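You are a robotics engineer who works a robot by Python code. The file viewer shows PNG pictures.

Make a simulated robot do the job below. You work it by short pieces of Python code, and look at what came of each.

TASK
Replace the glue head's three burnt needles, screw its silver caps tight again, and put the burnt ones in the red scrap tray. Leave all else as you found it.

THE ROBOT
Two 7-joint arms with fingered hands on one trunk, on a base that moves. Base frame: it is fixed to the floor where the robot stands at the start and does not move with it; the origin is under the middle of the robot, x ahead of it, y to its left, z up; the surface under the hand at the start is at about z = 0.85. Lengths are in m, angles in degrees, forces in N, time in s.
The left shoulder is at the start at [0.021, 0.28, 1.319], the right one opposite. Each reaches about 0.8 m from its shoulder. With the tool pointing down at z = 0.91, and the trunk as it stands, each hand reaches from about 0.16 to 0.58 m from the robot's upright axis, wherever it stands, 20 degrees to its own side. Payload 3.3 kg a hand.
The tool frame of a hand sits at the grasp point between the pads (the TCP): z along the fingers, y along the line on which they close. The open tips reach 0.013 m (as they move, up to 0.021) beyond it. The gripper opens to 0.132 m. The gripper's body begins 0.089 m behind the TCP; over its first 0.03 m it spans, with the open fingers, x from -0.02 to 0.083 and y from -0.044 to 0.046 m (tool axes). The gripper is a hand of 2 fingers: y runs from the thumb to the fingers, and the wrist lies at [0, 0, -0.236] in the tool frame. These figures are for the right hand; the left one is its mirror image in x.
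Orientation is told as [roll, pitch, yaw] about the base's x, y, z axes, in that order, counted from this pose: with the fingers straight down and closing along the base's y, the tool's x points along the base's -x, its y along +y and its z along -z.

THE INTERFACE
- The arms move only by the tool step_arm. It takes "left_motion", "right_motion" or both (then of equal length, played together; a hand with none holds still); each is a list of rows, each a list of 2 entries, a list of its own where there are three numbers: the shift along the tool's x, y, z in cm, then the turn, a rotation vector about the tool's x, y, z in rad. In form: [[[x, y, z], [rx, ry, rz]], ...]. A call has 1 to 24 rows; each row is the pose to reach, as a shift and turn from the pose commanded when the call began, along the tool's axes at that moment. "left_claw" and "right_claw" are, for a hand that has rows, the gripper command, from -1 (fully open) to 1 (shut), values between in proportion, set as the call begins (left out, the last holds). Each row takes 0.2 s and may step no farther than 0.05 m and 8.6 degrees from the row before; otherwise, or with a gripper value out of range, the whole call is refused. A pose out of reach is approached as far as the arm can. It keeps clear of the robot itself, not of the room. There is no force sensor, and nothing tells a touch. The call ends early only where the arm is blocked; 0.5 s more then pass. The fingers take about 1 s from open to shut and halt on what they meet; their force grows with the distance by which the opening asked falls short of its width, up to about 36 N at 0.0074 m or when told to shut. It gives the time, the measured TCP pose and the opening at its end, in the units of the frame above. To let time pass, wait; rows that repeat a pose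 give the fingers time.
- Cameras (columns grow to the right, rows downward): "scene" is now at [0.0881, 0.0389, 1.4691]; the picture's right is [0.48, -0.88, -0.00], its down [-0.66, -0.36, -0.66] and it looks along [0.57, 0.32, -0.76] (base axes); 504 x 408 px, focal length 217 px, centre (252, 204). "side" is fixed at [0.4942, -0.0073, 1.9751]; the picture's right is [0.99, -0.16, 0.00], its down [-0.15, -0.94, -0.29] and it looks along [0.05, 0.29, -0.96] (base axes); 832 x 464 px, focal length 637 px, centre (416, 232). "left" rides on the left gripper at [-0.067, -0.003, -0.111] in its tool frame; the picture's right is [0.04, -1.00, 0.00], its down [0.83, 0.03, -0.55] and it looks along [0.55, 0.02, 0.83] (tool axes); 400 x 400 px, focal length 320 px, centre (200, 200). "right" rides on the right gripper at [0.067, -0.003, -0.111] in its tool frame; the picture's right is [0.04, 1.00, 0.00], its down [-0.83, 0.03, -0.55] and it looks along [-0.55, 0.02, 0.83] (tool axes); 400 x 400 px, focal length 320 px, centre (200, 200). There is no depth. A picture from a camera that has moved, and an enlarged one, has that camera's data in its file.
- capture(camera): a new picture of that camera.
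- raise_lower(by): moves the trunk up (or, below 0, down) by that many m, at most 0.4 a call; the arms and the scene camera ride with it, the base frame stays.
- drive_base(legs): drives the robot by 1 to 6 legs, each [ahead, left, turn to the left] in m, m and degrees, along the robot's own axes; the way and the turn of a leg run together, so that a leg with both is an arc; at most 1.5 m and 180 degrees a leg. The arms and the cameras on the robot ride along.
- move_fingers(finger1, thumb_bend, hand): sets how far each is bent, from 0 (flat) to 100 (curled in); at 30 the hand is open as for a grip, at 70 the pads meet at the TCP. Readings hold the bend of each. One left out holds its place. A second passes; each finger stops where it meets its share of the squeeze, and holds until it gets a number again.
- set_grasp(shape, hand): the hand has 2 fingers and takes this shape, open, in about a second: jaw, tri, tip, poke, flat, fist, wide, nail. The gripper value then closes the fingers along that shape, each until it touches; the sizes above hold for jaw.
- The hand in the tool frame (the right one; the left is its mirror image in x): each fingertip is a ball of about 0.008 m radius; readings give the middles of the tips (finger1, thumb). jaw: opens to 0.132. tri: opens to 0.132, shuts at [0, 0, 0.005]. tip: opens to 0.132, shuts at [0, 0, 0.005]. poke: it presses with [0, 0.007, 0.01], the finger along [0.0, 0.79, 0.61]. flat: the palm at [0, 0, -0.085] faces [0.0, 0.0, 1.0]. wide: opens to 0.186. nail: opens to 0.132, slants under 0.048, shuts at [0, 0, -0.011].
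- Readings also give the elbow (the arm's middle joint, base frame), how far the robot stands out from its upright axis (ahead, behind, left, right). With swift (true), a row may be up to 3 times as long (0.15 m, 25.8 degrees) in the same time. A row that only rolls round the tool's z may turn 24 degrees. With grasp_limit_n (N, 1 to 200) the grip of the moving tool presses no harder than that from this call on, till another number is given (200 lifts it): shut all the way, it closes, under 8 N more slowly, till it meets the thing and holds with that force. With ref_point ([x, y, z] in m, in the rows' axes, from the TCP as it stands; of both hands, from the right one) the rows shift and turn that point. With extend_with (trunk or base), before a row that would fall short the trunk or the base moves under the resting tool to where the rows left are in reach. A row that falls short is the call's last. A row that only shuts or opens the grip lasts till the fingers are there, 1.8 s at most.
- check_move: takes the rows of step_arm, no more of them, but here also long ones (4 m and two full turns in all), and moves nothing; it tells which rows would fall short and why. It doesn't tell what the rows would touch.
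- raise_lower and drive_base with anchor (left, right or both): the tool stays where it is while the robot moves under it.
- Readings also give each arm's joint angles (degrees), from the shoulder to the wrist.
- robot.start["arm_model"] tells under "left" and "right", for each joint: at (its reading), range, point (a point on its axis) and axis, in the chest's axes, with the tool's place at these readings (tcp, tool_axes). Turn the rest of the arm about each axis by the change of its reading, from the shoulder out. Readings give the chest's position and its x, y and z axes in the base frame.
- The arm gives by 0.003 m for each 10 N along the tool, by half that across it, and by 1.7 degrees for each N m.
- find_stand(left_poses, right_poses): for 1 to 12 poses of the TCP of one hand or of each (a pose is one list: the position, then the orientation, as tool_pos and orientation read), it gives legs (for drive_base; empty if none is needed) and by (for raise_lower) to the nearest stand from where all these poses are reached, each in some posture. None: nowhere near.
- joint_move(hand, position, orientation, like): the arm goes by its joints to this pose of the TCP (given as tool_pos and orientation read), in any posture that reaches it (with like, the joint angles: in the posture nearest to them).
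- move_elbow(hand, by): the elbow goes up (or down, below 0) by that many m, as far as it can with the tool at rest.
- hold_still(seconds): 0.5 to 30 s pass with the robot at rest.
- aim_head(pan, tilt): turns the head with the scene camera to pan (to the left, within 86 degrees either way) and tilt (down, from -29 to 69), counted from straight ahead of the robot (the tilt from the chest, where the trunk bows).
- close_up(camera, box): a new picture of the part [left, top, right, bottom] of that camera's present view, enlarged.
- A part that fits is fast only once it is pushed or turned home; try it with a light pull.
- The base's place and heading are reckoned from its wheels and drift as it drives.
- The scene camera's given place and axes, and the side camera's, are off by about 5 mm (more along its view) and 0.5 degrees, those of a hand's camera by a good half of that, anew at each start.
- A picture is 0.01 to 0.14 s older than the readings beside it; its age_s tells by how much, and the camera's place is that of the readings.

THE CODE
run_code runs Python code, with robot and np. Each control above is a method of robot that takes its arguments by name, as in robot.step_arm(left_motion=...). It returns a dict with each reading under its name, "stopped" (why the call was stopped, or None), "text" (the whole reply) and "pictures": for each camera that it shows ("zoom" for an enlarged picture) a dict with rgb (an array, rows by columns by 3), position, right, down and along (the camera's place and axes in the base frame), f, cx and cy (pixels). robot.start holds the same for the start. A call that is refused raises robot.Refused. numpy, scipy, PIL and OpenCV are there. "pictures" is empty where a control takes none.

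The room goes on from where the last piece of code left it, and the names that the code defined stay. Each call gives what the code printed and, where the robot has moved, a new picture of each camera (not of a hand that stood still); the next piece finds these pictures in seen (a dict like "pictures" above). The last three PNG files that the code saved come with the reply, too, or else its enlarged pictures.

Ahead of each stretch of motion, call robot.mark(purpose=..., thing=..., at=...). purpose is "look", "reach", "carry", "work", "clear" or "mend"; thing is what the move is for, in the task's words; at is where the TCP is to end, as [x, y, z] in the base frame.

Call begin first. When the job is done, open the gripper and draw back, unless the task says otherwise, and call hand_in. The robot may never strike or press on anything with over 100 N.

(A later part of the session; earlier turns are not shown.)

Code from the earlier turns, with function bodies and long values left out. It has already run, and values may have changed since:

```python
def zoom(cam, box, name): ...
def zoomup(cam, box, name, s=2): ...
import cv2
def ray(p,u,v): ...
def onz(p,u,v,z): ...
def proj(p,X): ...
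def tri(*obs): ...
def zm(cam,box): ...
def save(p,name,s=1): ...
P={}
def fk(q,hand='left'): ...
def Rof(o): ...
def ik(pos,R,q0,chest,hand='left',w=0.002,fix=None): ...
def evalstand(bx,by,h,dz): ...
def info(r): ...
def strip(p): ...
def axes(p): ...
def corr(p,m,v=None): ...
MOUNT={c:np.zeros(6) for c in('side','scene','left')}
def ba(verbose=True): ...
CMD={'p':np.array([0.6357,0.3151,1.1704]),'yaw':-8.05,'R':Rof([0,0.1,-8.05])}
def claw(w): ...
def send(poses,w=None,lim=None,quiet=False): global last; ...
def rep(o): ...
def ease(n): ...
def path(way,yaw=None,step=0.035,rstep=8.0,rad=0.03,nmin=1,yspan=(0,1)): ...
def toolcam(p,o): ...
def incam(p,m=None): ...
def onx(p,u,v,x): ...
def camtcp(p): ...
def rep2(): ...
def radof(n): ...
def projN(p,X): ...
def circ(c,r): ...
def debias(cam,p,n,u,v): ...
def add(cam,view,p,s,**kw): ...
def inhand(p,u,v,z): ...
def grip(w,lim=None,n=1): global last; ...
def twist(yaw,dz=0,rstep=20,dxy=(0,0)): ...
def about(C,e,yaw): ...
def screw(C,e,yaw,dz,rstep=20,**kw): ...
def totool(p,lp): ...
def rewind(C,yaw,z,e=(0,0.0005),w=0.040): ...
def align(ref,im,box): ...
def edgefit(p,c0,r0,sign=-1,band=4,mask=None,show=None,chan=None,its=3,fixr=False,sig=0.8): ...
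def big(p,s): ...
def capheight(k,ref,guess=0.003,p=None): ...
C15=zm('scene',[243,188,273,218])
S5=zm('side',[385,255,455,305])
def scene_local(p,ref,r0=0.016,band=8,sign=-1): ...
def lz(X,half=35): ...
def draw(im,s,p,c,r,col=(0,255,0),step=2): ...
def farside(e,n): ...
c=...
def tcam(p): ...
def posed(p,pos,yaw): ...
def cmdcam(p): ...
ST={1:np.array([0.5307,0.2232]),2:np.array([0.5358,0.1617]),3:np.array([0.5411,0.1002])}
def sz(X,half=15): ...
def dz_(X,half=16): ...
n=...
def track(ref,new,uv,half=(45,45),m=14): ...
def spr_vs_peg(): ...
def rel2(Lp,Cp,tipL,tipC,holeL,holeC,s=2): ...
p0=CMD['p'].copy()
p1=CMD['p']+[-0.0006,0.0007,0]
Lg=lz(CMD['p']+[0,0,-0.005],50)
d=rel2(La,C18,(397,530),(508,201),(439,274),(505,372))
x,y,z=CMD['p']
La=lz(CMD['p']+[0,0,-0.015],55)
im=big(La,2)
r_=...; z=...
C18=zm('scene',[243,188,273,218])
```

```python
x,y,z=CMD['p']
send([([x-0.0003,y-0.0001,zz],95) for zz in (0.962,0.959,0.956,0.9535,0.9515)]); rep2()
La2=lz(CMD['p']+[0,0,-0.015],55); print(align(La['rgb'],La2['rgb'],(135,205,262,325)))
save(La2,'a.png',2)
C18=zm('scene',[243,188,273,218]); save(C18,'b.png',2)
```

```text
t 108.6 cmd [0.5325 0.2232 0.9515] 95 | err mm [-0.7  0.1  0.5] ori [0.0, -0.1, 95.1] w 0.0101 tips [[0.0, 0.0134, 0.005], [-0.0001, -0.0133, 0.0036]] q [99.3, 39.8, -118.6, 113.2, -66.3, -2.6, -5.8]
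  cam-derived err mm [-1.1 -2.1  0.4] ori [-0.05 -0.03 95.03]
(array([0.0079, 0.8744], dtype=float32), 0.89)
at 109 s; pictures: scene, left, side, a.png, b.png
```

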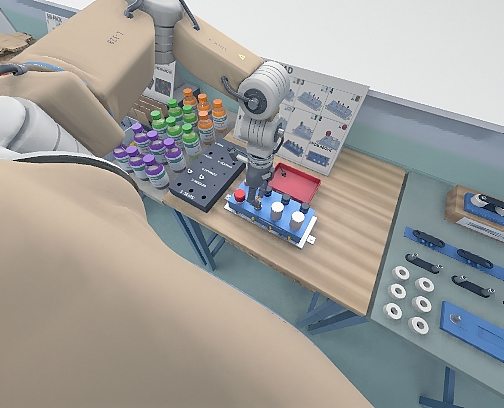

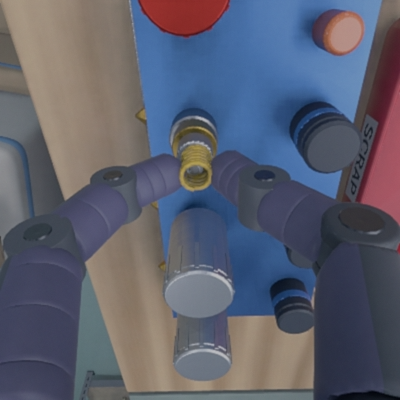

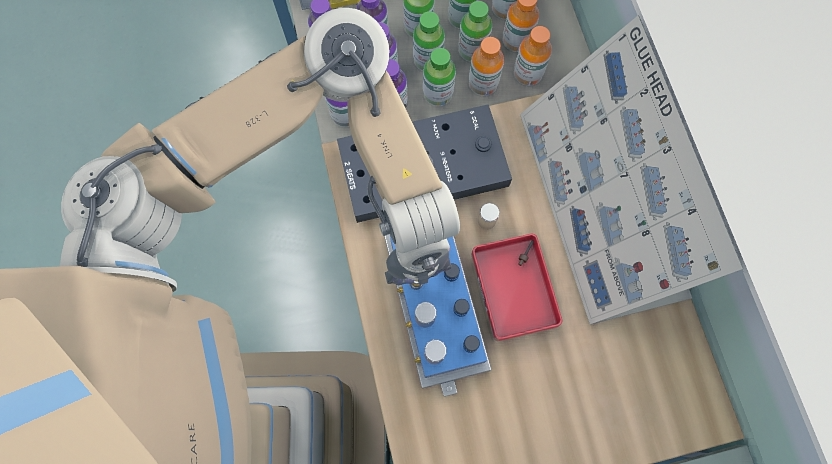

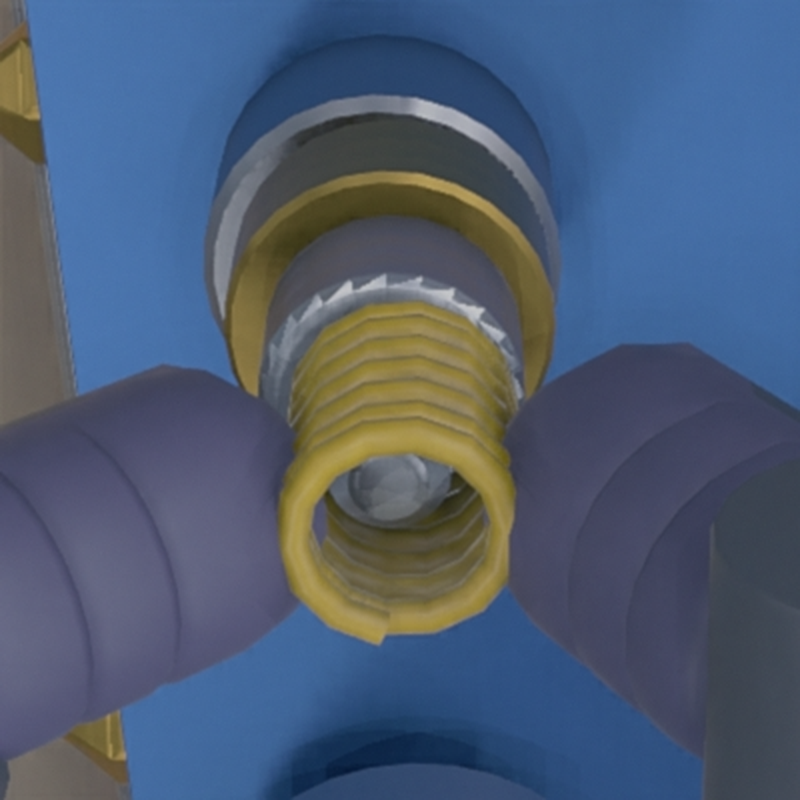

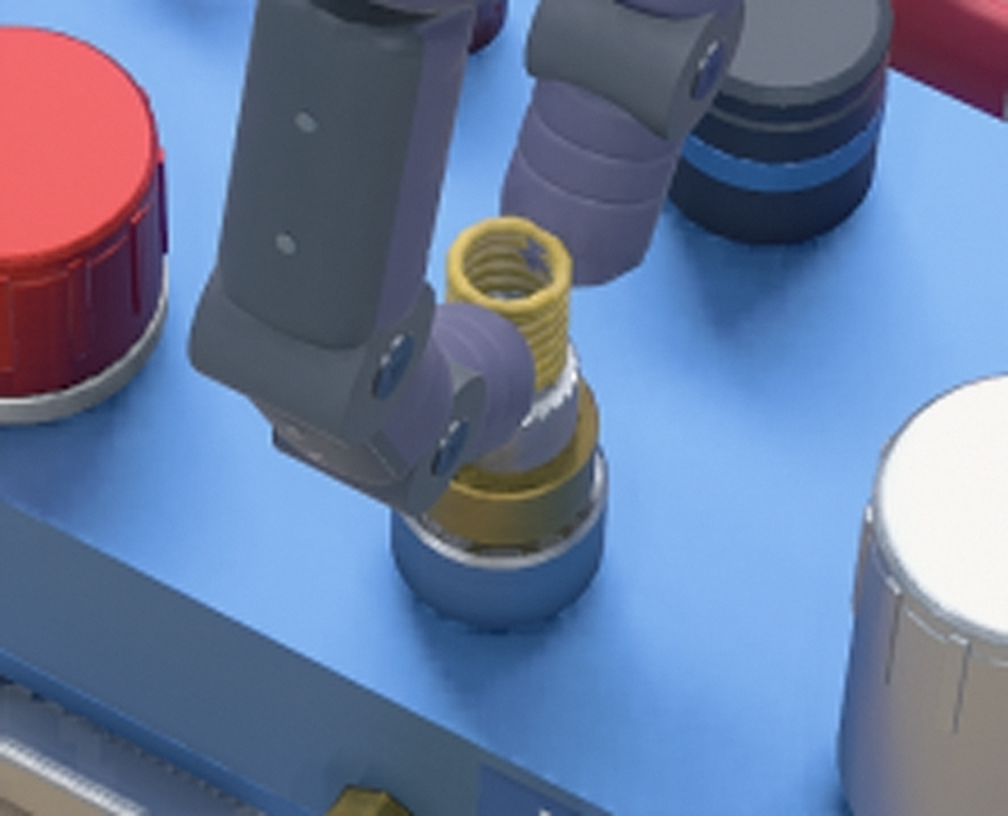

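```python
robot.mark(purpose="clear", thing="first spring", at=[0.5325,0.2232,0.985])
p0=CMD['p'].copy()
send([(p0+[0,0,0.0003],95),(p0+[0,0,0.001],95)],w=0.046)
robot.mark(purpose="reach", thing="first silver cap", at=[0.680,0.3305,0.8952])
pp=path([[p0[0],p0[1],1.0],[0.6800,0.3306,0.99],[0.6800,0.3306,0.8955]],yaw=265,rstep=20,rad=[0.025,0.05],yspan=(0.1,0.85))
print(len(pp),max(abs(pp[i+1][1]-pp[i][1]) for i in range(len(pp)-1)))
send(pp); rep2()
La=cmdcam(zm('left',[100,80,300,280])); im=big(La,2)
c,r_,n=edgefit(La,[0.68,0.3305,0.9015],0.016,band=10,mask=farside,show=(im,2),its=4); print(c,r_,n, (c-CMD['p'])*1000)
save(im,'a.png')
C18=zm('scene',[243,188,273,218]); save(C18,'b.png',2)
```

```text
t 110.0 cmd [0.5325 0.2232 0.9525] 95 | err mm [0.5 1.7 2.1] ori [0.0, -0.1, 95.1] w 0.0453 tips [[0.0001, 0.0309, 0.0045], [-0.0007, -0.0317, 0.0048]] q [99.4, 39.9, -118.6, 113.3, -66.4, -2.6, -5.7]
15 19.402114725889646
Traceback (most recent call last):
  File "code67", line 7, in <module>
    send(pp); rep2()
    ~~~~^^^^
  File "code14", line 20, in send
    out=robot.step_arm(left_motion=rows,**kw)
Refused: row 3 steps farther than a row can; nothing moved
at 110 s; pictures: scene, left, side
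```

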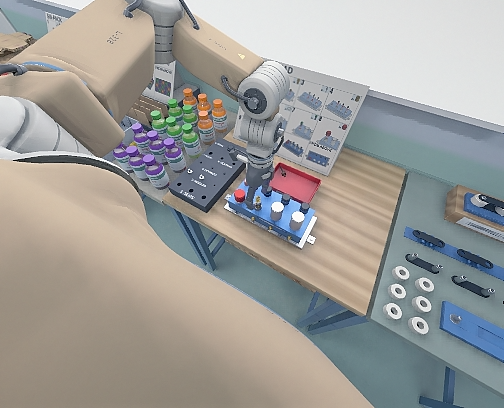

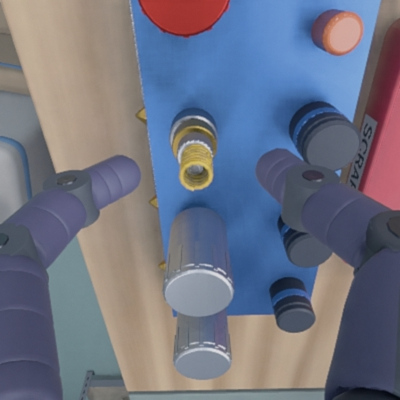

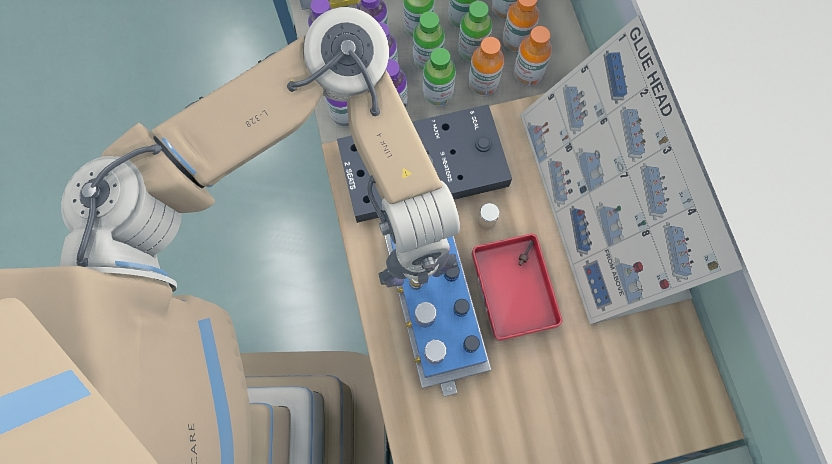

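```python
def path_turn(way,yaw,rad,lead=2,tail=2,n=None):
    """like path, but the yaw changes evenly (8.4 deg a row at most) between the first and last rows"""
    y0=CMD['yaw']; m=int(np.ceil(abs(yaw-y0)/8.45)); 
    pp=path(way,rad=rad,nmin=max(n or 0,m+lead+tail)); N=len(pp)
    return [(p,y0+(yaw-y0)*np.clip((i+1-lead)/(N-lead-tail),0,1)) for i,(p,_) in enumerate(pp)]
pp=path_turn([[p0[0],p0[1],1.0],[0.6800,0.3306,0.99],[0.6800,0.3306,0.8955]],265,[0.025,0.05],lead=2,tail=1)
print(len(pp),[(round(p[2],3),round(y)) for p,y in pp])
send(pp); rep2()
La=cmdcam(zm('left',[100,80,300,280])); im=big(La,2)
c,r_,n=edgefit(La,[0.68,0.3305,0.9015],0.016,band=10,mask=farside,show=(im,2),its=4); print(c,r_,n, (c-CMD['p'])*1000)
save(im,'a.png')
C18=zm('scene',[243,188,273,218]); save(C18,'b.png',2)
```

```text
24 [(np.float64(0.959), 95), (np.float64(0.967), 95), (np.float64(0.977), 103), (np.float64(0.987), 111), (np.float64(0.996), 119), (np.float64(0.999), 127), (np.float64(0.998), 135), (np.float64(0.997), 144), (np.float64(0.996), 152), (np.float64(0.996), 160), (np.float64(0.995), 168), (np.float64(0.994), 176), (np.float64(0.993), 184), (np.float64(0.992), 192), (np.float64(0.987), 200), (np.float64(0.979), 208), (np.float64(0.967), 216), (np.float64(0.954), 225), (np.float64(0.942), 233), (np.float64(0.93), 241), (np.float64(0.92), 249), (np.float64(0.91), 257), (np.float64(0.902), 265), (np.float64(0.896), 265)]
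t 115.8 cmd [0.68   0.3306 0.8955] 265.0 | err mm [1.1 0.3 2.3] ori [-0.2, 0.1, -95.1] w 0.0459 tips [[0.0001, 0.0309, 0.0045], [-0.0007, -0.0317, 0.0048]] q [80.8, 31.6, -104.6, 43.3, -70.5, 8.3, 107.1]
  cam-derived err mm [ 0.3 -1.1  0.2] ori [ -0.07   0.02 -95.06]
[0.6786 0.3293 0.9015] 0.01591556517265719 44 [-1.4268 -1.3317  6.    ]
at 116 s; pictures: scene, left, side, a.png, b.png
```

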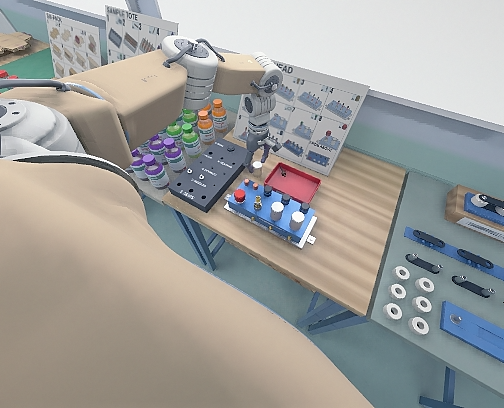

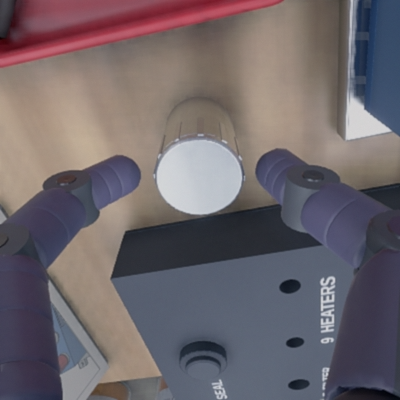

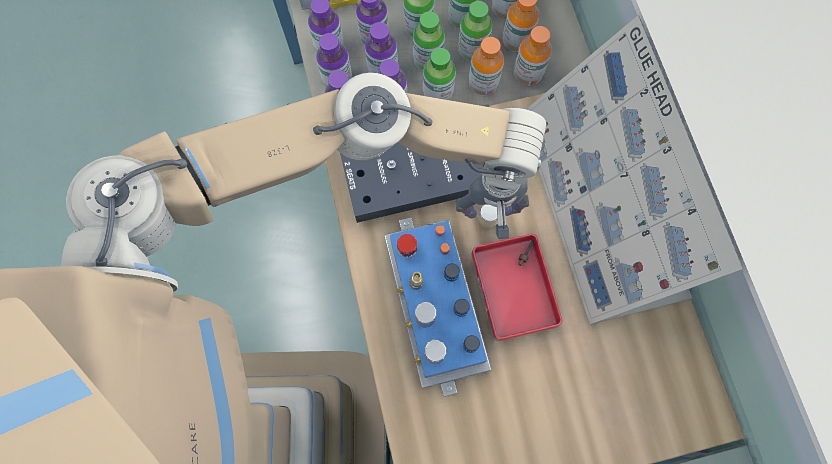

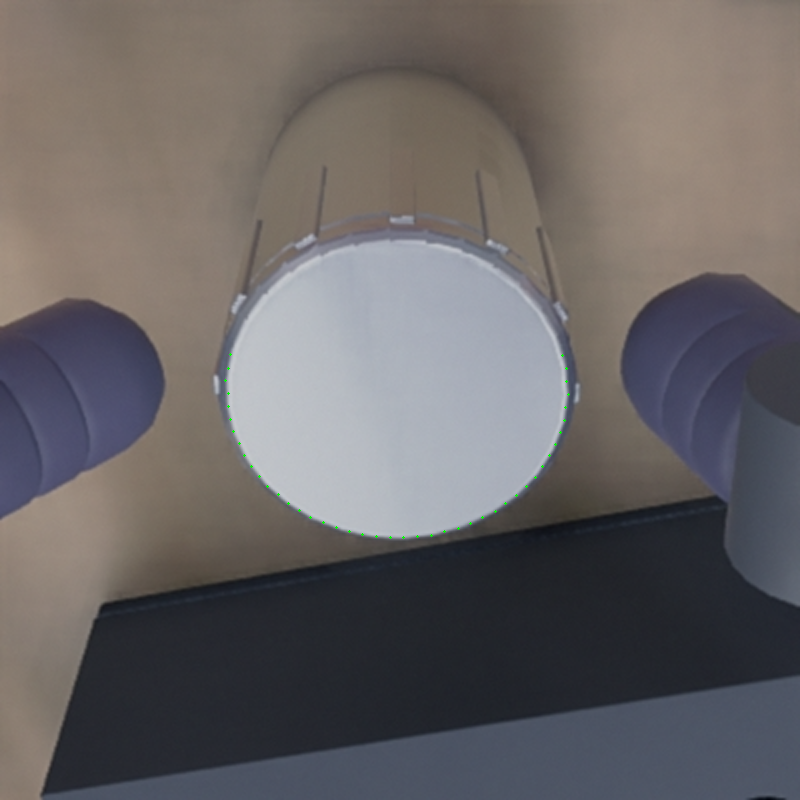

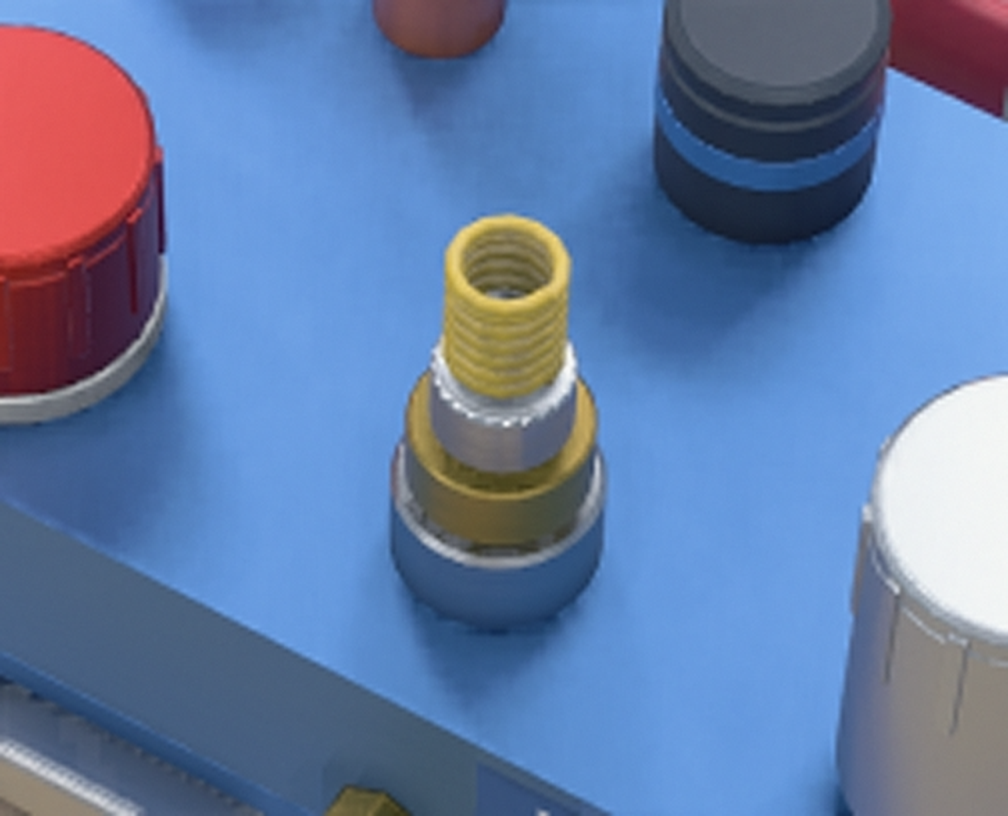

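```python
S10=zm('side',[385,255,455,305])
save(np.hstack([S5['rgb'][130:350,280:480],S10['rgb'][130:350,280:480]]),'a.png',4)
o_=align(C15['rgb'],C18['rgb'],(325,20,445,125))[0]; print(o_, align(C15['rgb'],C18['rgb'],(195,285,305,320)))
M_=np.float32([[1,0,-o_[0]],[0,1,-o_[1]]]); w_=cv2.warpAffine(C18['rgb'],M_,(504,408),flags=cv2.INTER_CUBIC)
save(np.hstack([C15['rgb'][100:330,175:325],w_[100:330,175:325]]),'b.png',4)
```

```text
[-0.0213 -4.2025] (array([-0.1342, -3.8847], dtype=float32), 0.98)
at 116 s; pictures: a.png, b.png
```

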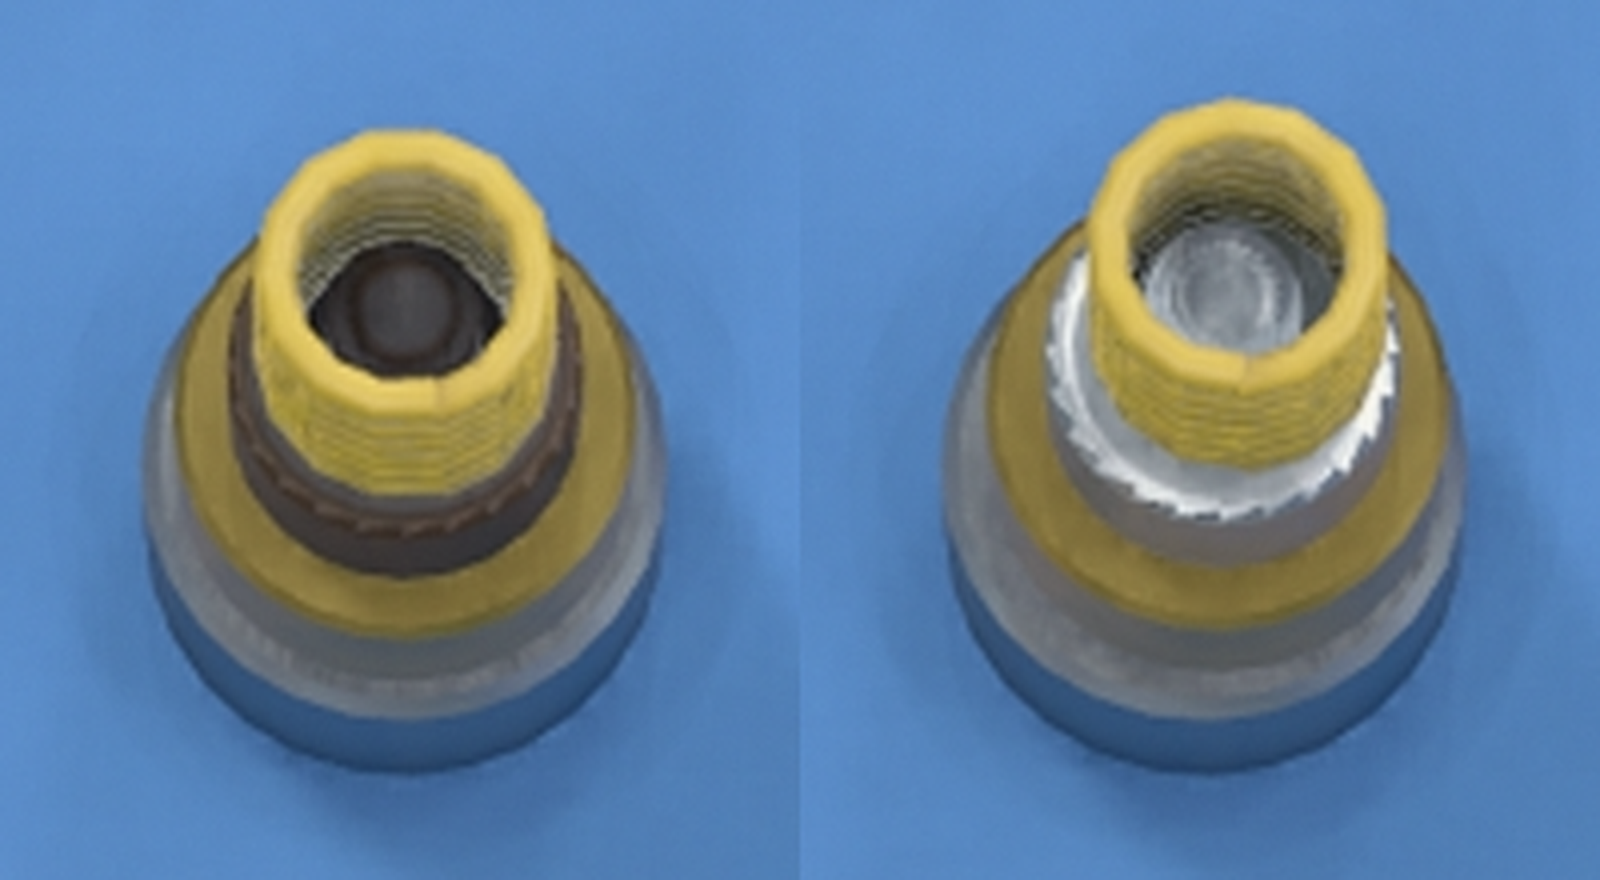

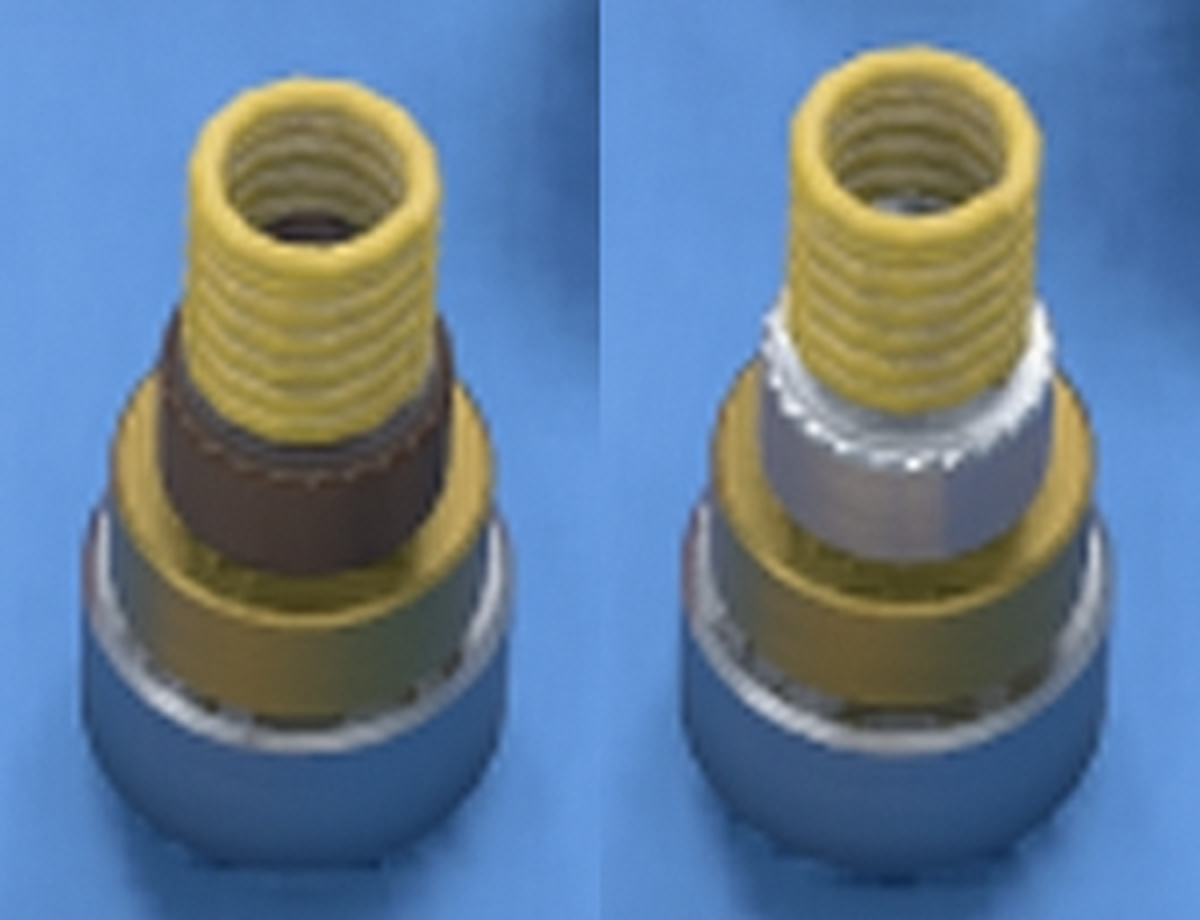

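```python
p1=CMD['p']+[-0.0014,-0.001,-0.0003]
send([(p1,265)]); grip(0,lim=200)
def cap_inhand(guess=(0,0.001)):
    p=tcam(zm('left',[100,80,300,280])); im=big(p,2)
    c,r_,n=edgefit(p,[guess[0],guess[1],-0.006],0.016,band=10,mask=farside,show=(im,2),its=4)
    # depth from the known radius
    o_=p['position']; c2=o_+(c-o_)*0.016/r_
    print('  cap in hand',np.round(c*1000,2),'r',round(r_*1000,2),n,'by radius',np.round(c2*1000,2)); return c,im,p
c,im,pin1=cap_inhand()
robot.mark(purpose="carry", thing="first silver cap, back onto its thread", at=[0.530,0.2235,0.958])
xy=about((0.5306,0.2229),c[:2],265)
send(path([[p1[0],p1[1],1.02],[xy[0],xy[1],1.03],[xy[0],xy[1],1.006]],rad=[0.05,0.018])); rep2()
c,im2,pin2=cap_inhand()
La=lz([*ST[1],0.93],45); im=big(La,2)
for z,r_ in [(0.9155,0.012),(0.904,0.012),(CMD['p'][2]-0.0442,0.017)]: draw(im,2,La,[0.5306,0.2229,z],r_)
save(im,'a.png')
C18=zm('scene',[236,176,286,217]); save(C18,'b.png',2)
```

```text
t 116.3 cmd [0.6786 0.3296 0.8952] 265 | err mm [ 0.7 -0.2  2.1] ori [-0.2, 0.1, -95.1] w 0.0459 tips [[0.0001, 0.0309, 0.0045], [-0.0007, -0.0317, 0.0048]] q [80.8, 32.0, -104.2, 44.4, -70.6, 7.7, 107.6]
t 117.6 cmd [0.6786 0.3296 0.8952] 265 | err mm [0.8 1.  1.9] ori [-0.3, 0.1, -95.1] w 0.0298 tips [[-0.0001, 0.0218, 0.0044], [-0.0003, -0.0198, 0.0029]] q [80.7, 31.8, -104.4, 43.9, -70.5, 7.9, 107.5]
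  cap in hand [ 0.88  0.8  -6.  ] r 16.13 43 by radius [ 0.38  0.77 -6.83]
t 121.2 cmd [0.5297 0.2221 1.006 ] 265.0 | err mm [0.2 0.  1.9] ori [0.1, 0.1, -94.9] w 0.0292 tips [[-0.0001, 0.0218, 0.0044], [-0.0003, -0.0198, 0.0029]] q [107.3, 41.3, -115.5, 118.7, -71.7, 4.3, 168.3]
  cam-derived err mm [-2.6 -1.6 -0.3] ori [ -0.02   0.01 -94.94]
  cap in hand [ 0.75  0.79 -6.  ] r 16.22 43 by radius [-0.1   0.73 -7.39]
at 121 s; pictures: scene, left, side, a.png, b.png
```

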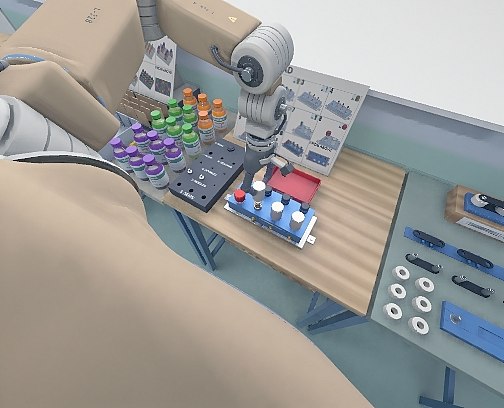

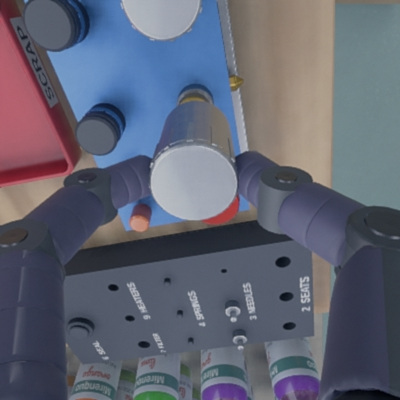

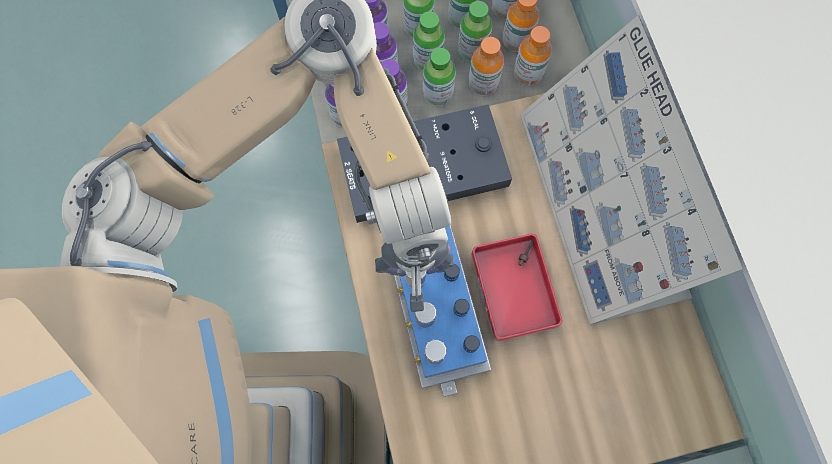

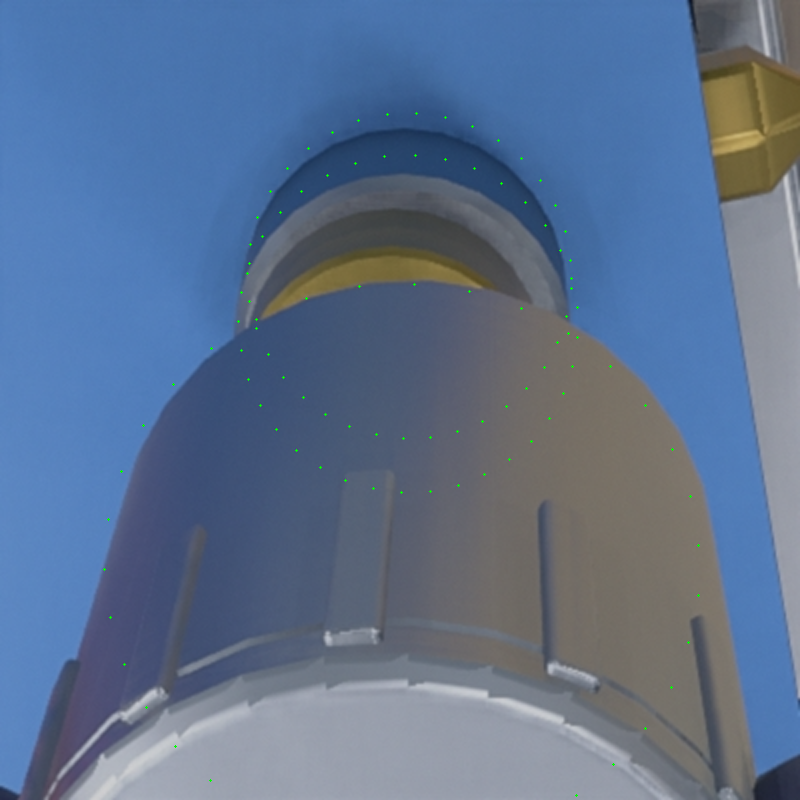

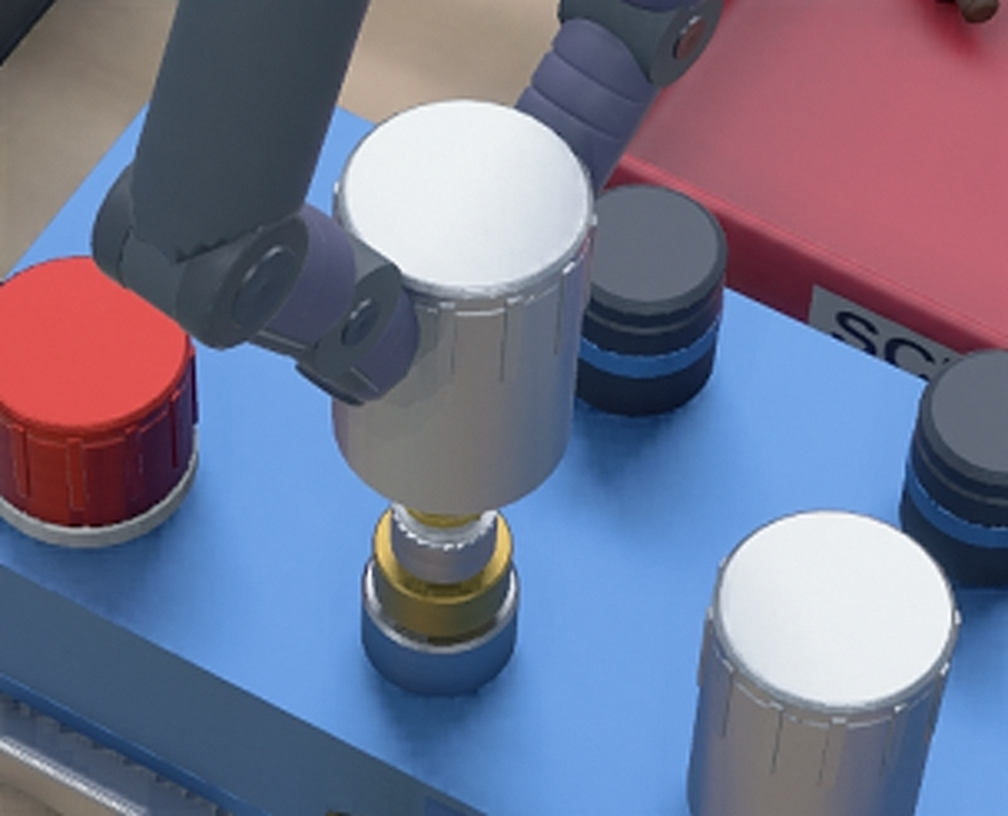

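```python
x,y,z=CMD['p']
send(path([[x+0.0011,y+0.0011,z-0.008],[x+0.0011,y+0.0011,0.974]],step=0.009,rad=0.004)); rep2()
def nearside(e,n): return n[:,1]<-0.3
def cap_vs_boss(k,zb,ref,name='a.png'):
    """offset of the held cap's mouth from the boss, by the hand camera (near arcs) and by the scene camera"""
    La=lz([*ST[k],0.925],50); im=big(La,2)
    cb,rb,nb=edgefit(La,[*(ST[k]),0.9036],0.012,sign=1,band=12,mask=lambda e,n:n[:,1]<-0.6,show=(im,2),its=4,fixr=True)
    cm,rm,nm=edgefit(La,[*CMD['p'][:2],zb],0.017,sign=0,band=12,mask=nearside,show=(im,2),its=4,fixr=True)
    print('hand: mouth-boss',np.round((cm-cb)[:2]*1000,2),nb,nm)
    kk='cap%d'%k
    uv=proj(corr(robot.capture(camera='scene')['pictures']['scene'],MOUNT['scene']),(P[kk]+P[ref])/2)
    Cs=zm('scene',[int(uv[0]-28),int(uv[1]-22),int(uv[0]+28),int(uv[1]+23)]); p=scene_local(Cs,ref); im2=big(p,2)
    ct,rt,nt=edgefit(p,[*P[kk][:2],zb+0.0505],0.016,band=8,show=(im2,2),its=4)
    cm2,rm2,nm2=edgefit(p,[*ct[:2],zb],0.017,sign=0,band=4,mask=lambda e,n:n[:,1]>0.3,show=(im2,2),its=4,fixr=True)
    print('scene: top-axis',np.round((ct-P[kk])[:2]*1000,2),round(rt*1000,2),nt,'mouth-axis',np.round((cm2-P[kk])[:2]*1000,2),nm2)
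    save(im,'a.png'); save(im2,'b.png')
    return (cm-cb)[:2],(cm2-P[kk])[:2]
cap_vs_boss(1,CMD['p'][2]-0.0440,'cap2')
```

```text
t 122.5 cmd [0.5308 0.2232 0.974 ] 265.0 | err mm [-0.1 -0.5  2.1] ori [0.1, 0.1, -94.9] w 0.0292 tips [[-0.0001, 0.0218, 0.0044], [-0.0003, -0.0198, 0.0029]] q [102.5, 40.7, -116.9, 116.0, -69.2, 0.0, 166.2]
  cam-derived err mm [-0.1 -0.8 -0. ] ori [  0.09   0.15 -94.95]
hand: mouth-boss [0.4  0.04] 20 26
scene: top-axis [1.66 0.2 ] 16.01 59 mouth-axis [1.05 0.43] 26
at 122 s; pictures: scene, left, side, a.png, b.png
```

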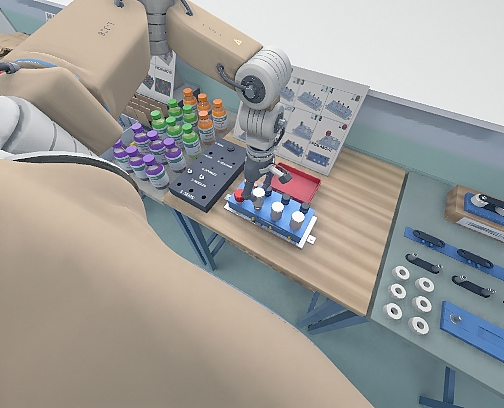

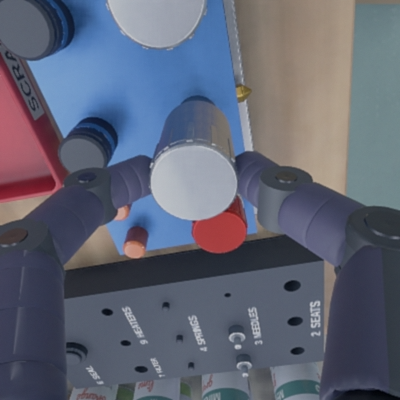

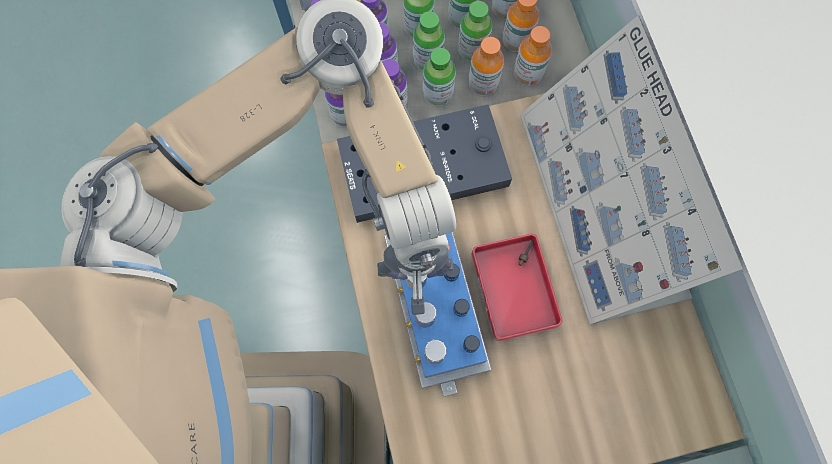

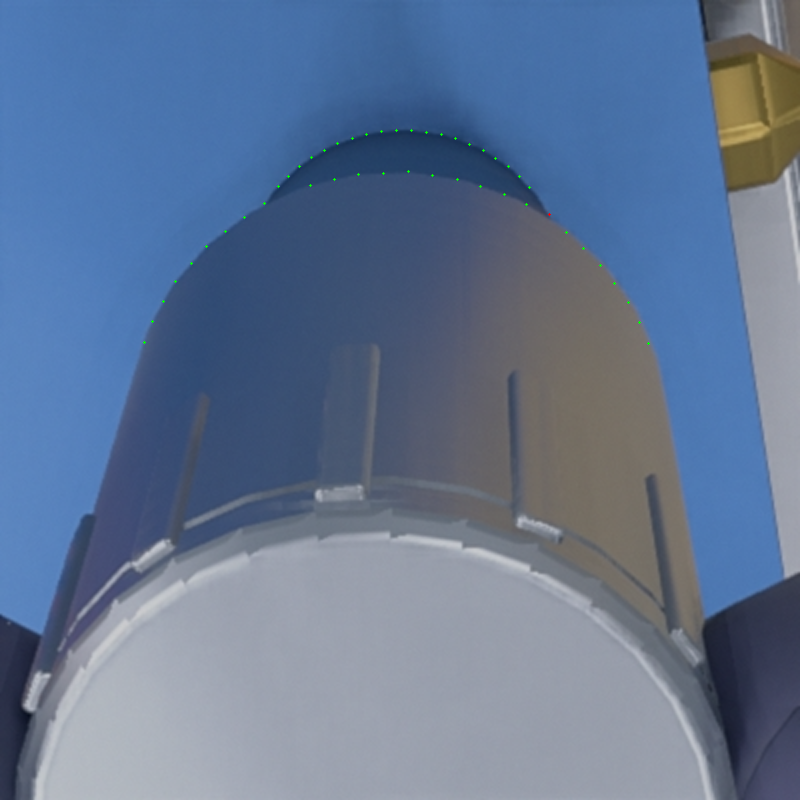

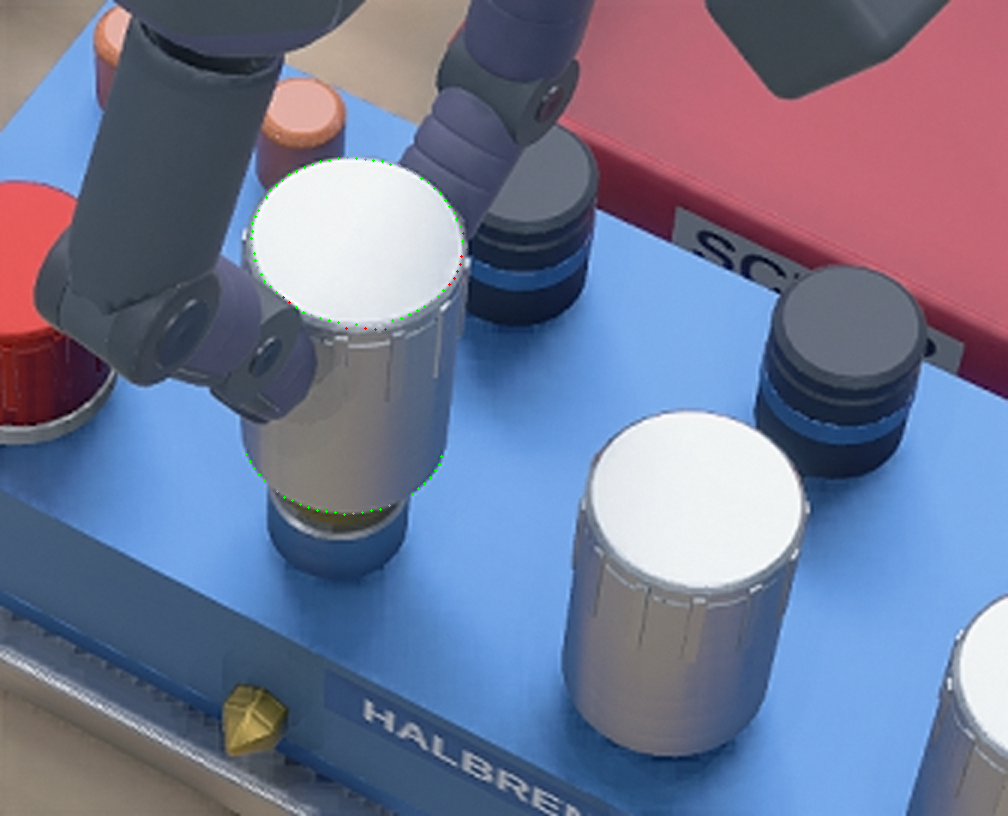

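```python
x,y,z=CMD['p']
send([([x-0.0005,y,zz],265) for zz in (0.971,0.967,0.963,0.960,0.9575)]); rep2()
capheight('cap1','cap2',0.006)
c,im2,pin2=cap_inhand()
C18=zm('scene',[236,176,286,217]); save(C18,'b.png',2); save(im2,'a.png')
```

```text
t 123.7 cmd [0.5303 0.2232 0.9575] 265 | err mm [-1.5  1.   1.4] ori [0.0, 0.2, -94.9] w 0.0291 tips [[0.0001, 0.0208, 0.0038], [-0.0003, -0.0198, 0.0029]] q [99.8, 40.2, -117.6, 114.4, -67.7, -2.2, 165.0]
  cam-derived err mm [-1.3 -0.4  1.7] ori [  0.06   0.23 -94.96]
   cap1 rise mm [-0.18  0.28  6.03] r 16.03 16.01 65 72
  cap in hand [ 1.04  0.4  -6.  ] r 16.23 41 by radius [ 0.15  0.34 -7.46]
at 124 s; pictures: scene, left, side, b.png, a.png
```

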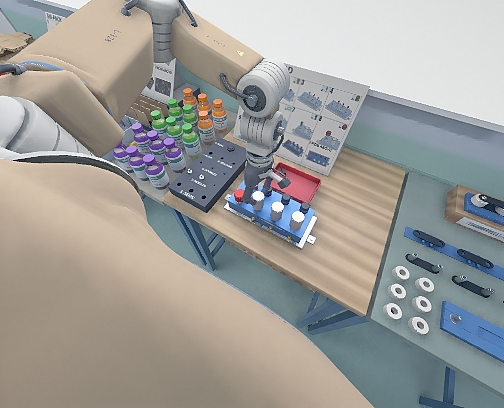

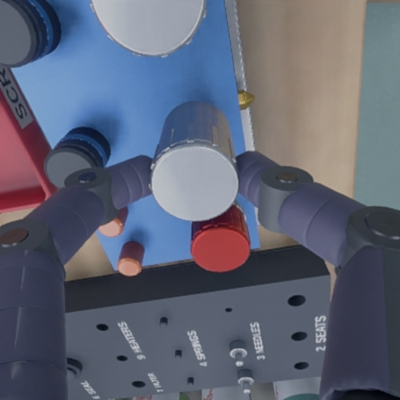

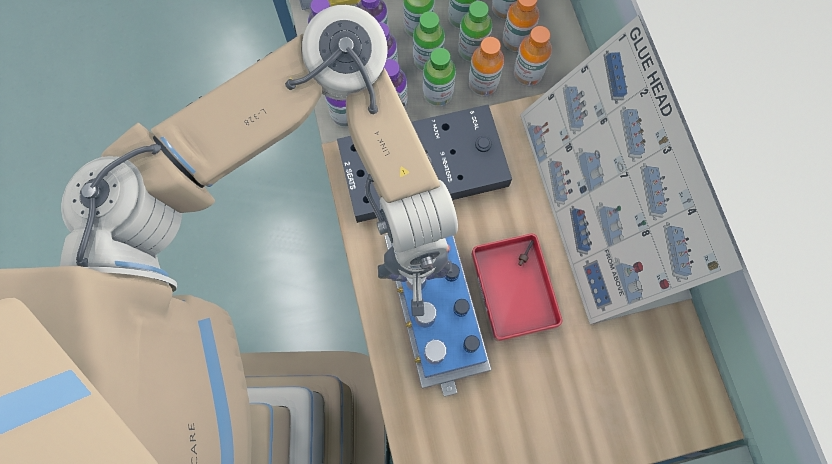

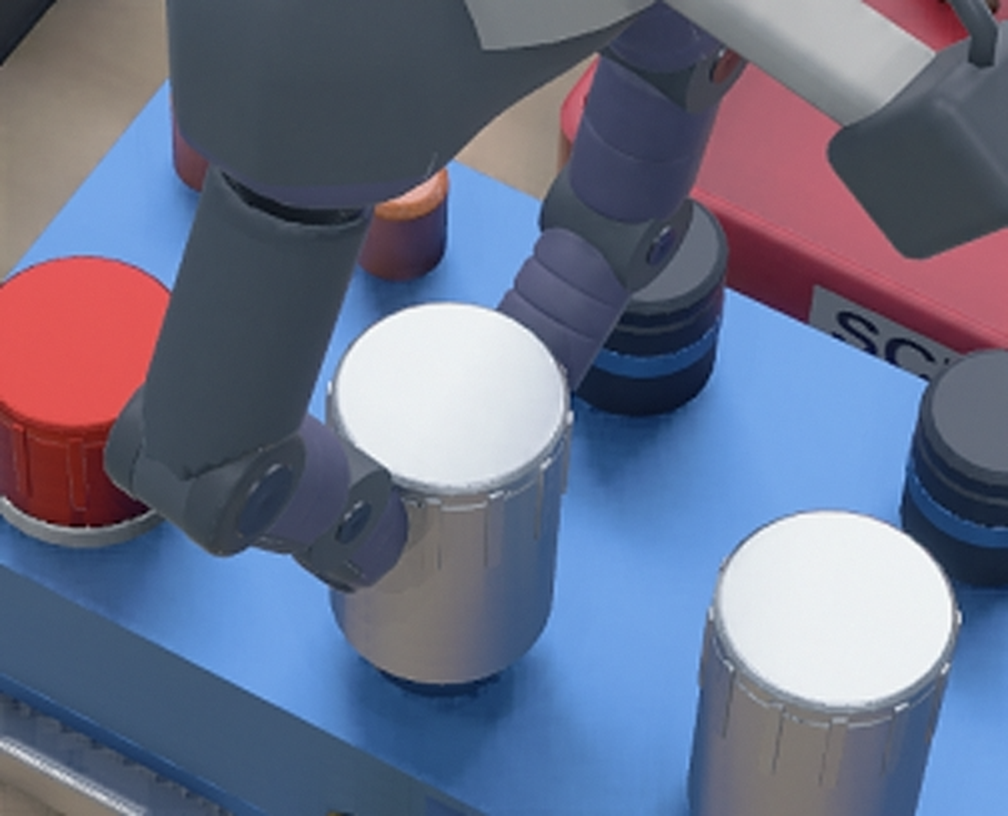

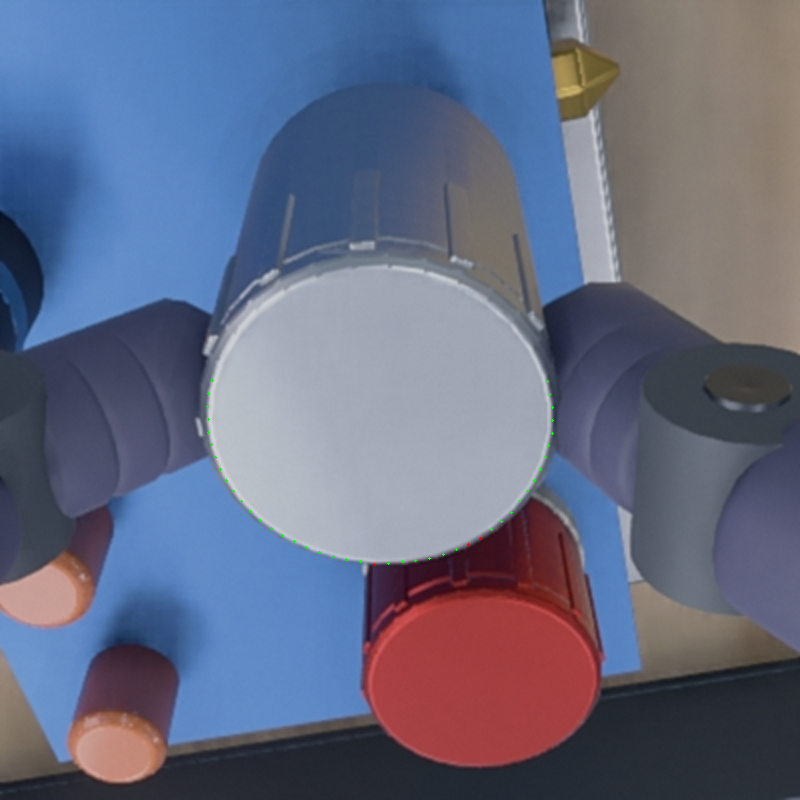

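```python
robot.mark(purpose="work", thing="screw the first silver cap tight", at=[0.5305,0.2228,0.954])
CX={1:(0.5306,0.2229)}
screw(CX[1],(0.0005,0.0007),-65,-0.0015,rstep=23); rep2()
h=capheight('cap1','cap2',0.004)
c,im2,pin2=cap_inhand(); save(im2,'a.png')
```

```text
t 128.0 cmd [0.5302 0.2222 0.956 ] -65.0 | err mm [-0.6  0.6  1.3] ori [0.1, -0.1, -65.3] w 0.0289 tips [[0.0001, 0.0208, 0.0038], [-0.0003, -0.0198, 0.0029]] q [105.6, 36.8, -128.3, 114.9, -58.8, -0.8, -163.6]
  cam-derived err mm [-1.9  0.1  1.5] ori [  0.26   0.03 -65.32]
   cap1 rise mm [ 0.25 -0.39  4.23] r 15.54 16.05 32 68
  cap in hand [ 1.03  0.54 -6.  ] r 16.14 39 by radius [ 0.48  0.5  -6.9 ]
at 128 s; pictures: scene, left, side, a.png
```

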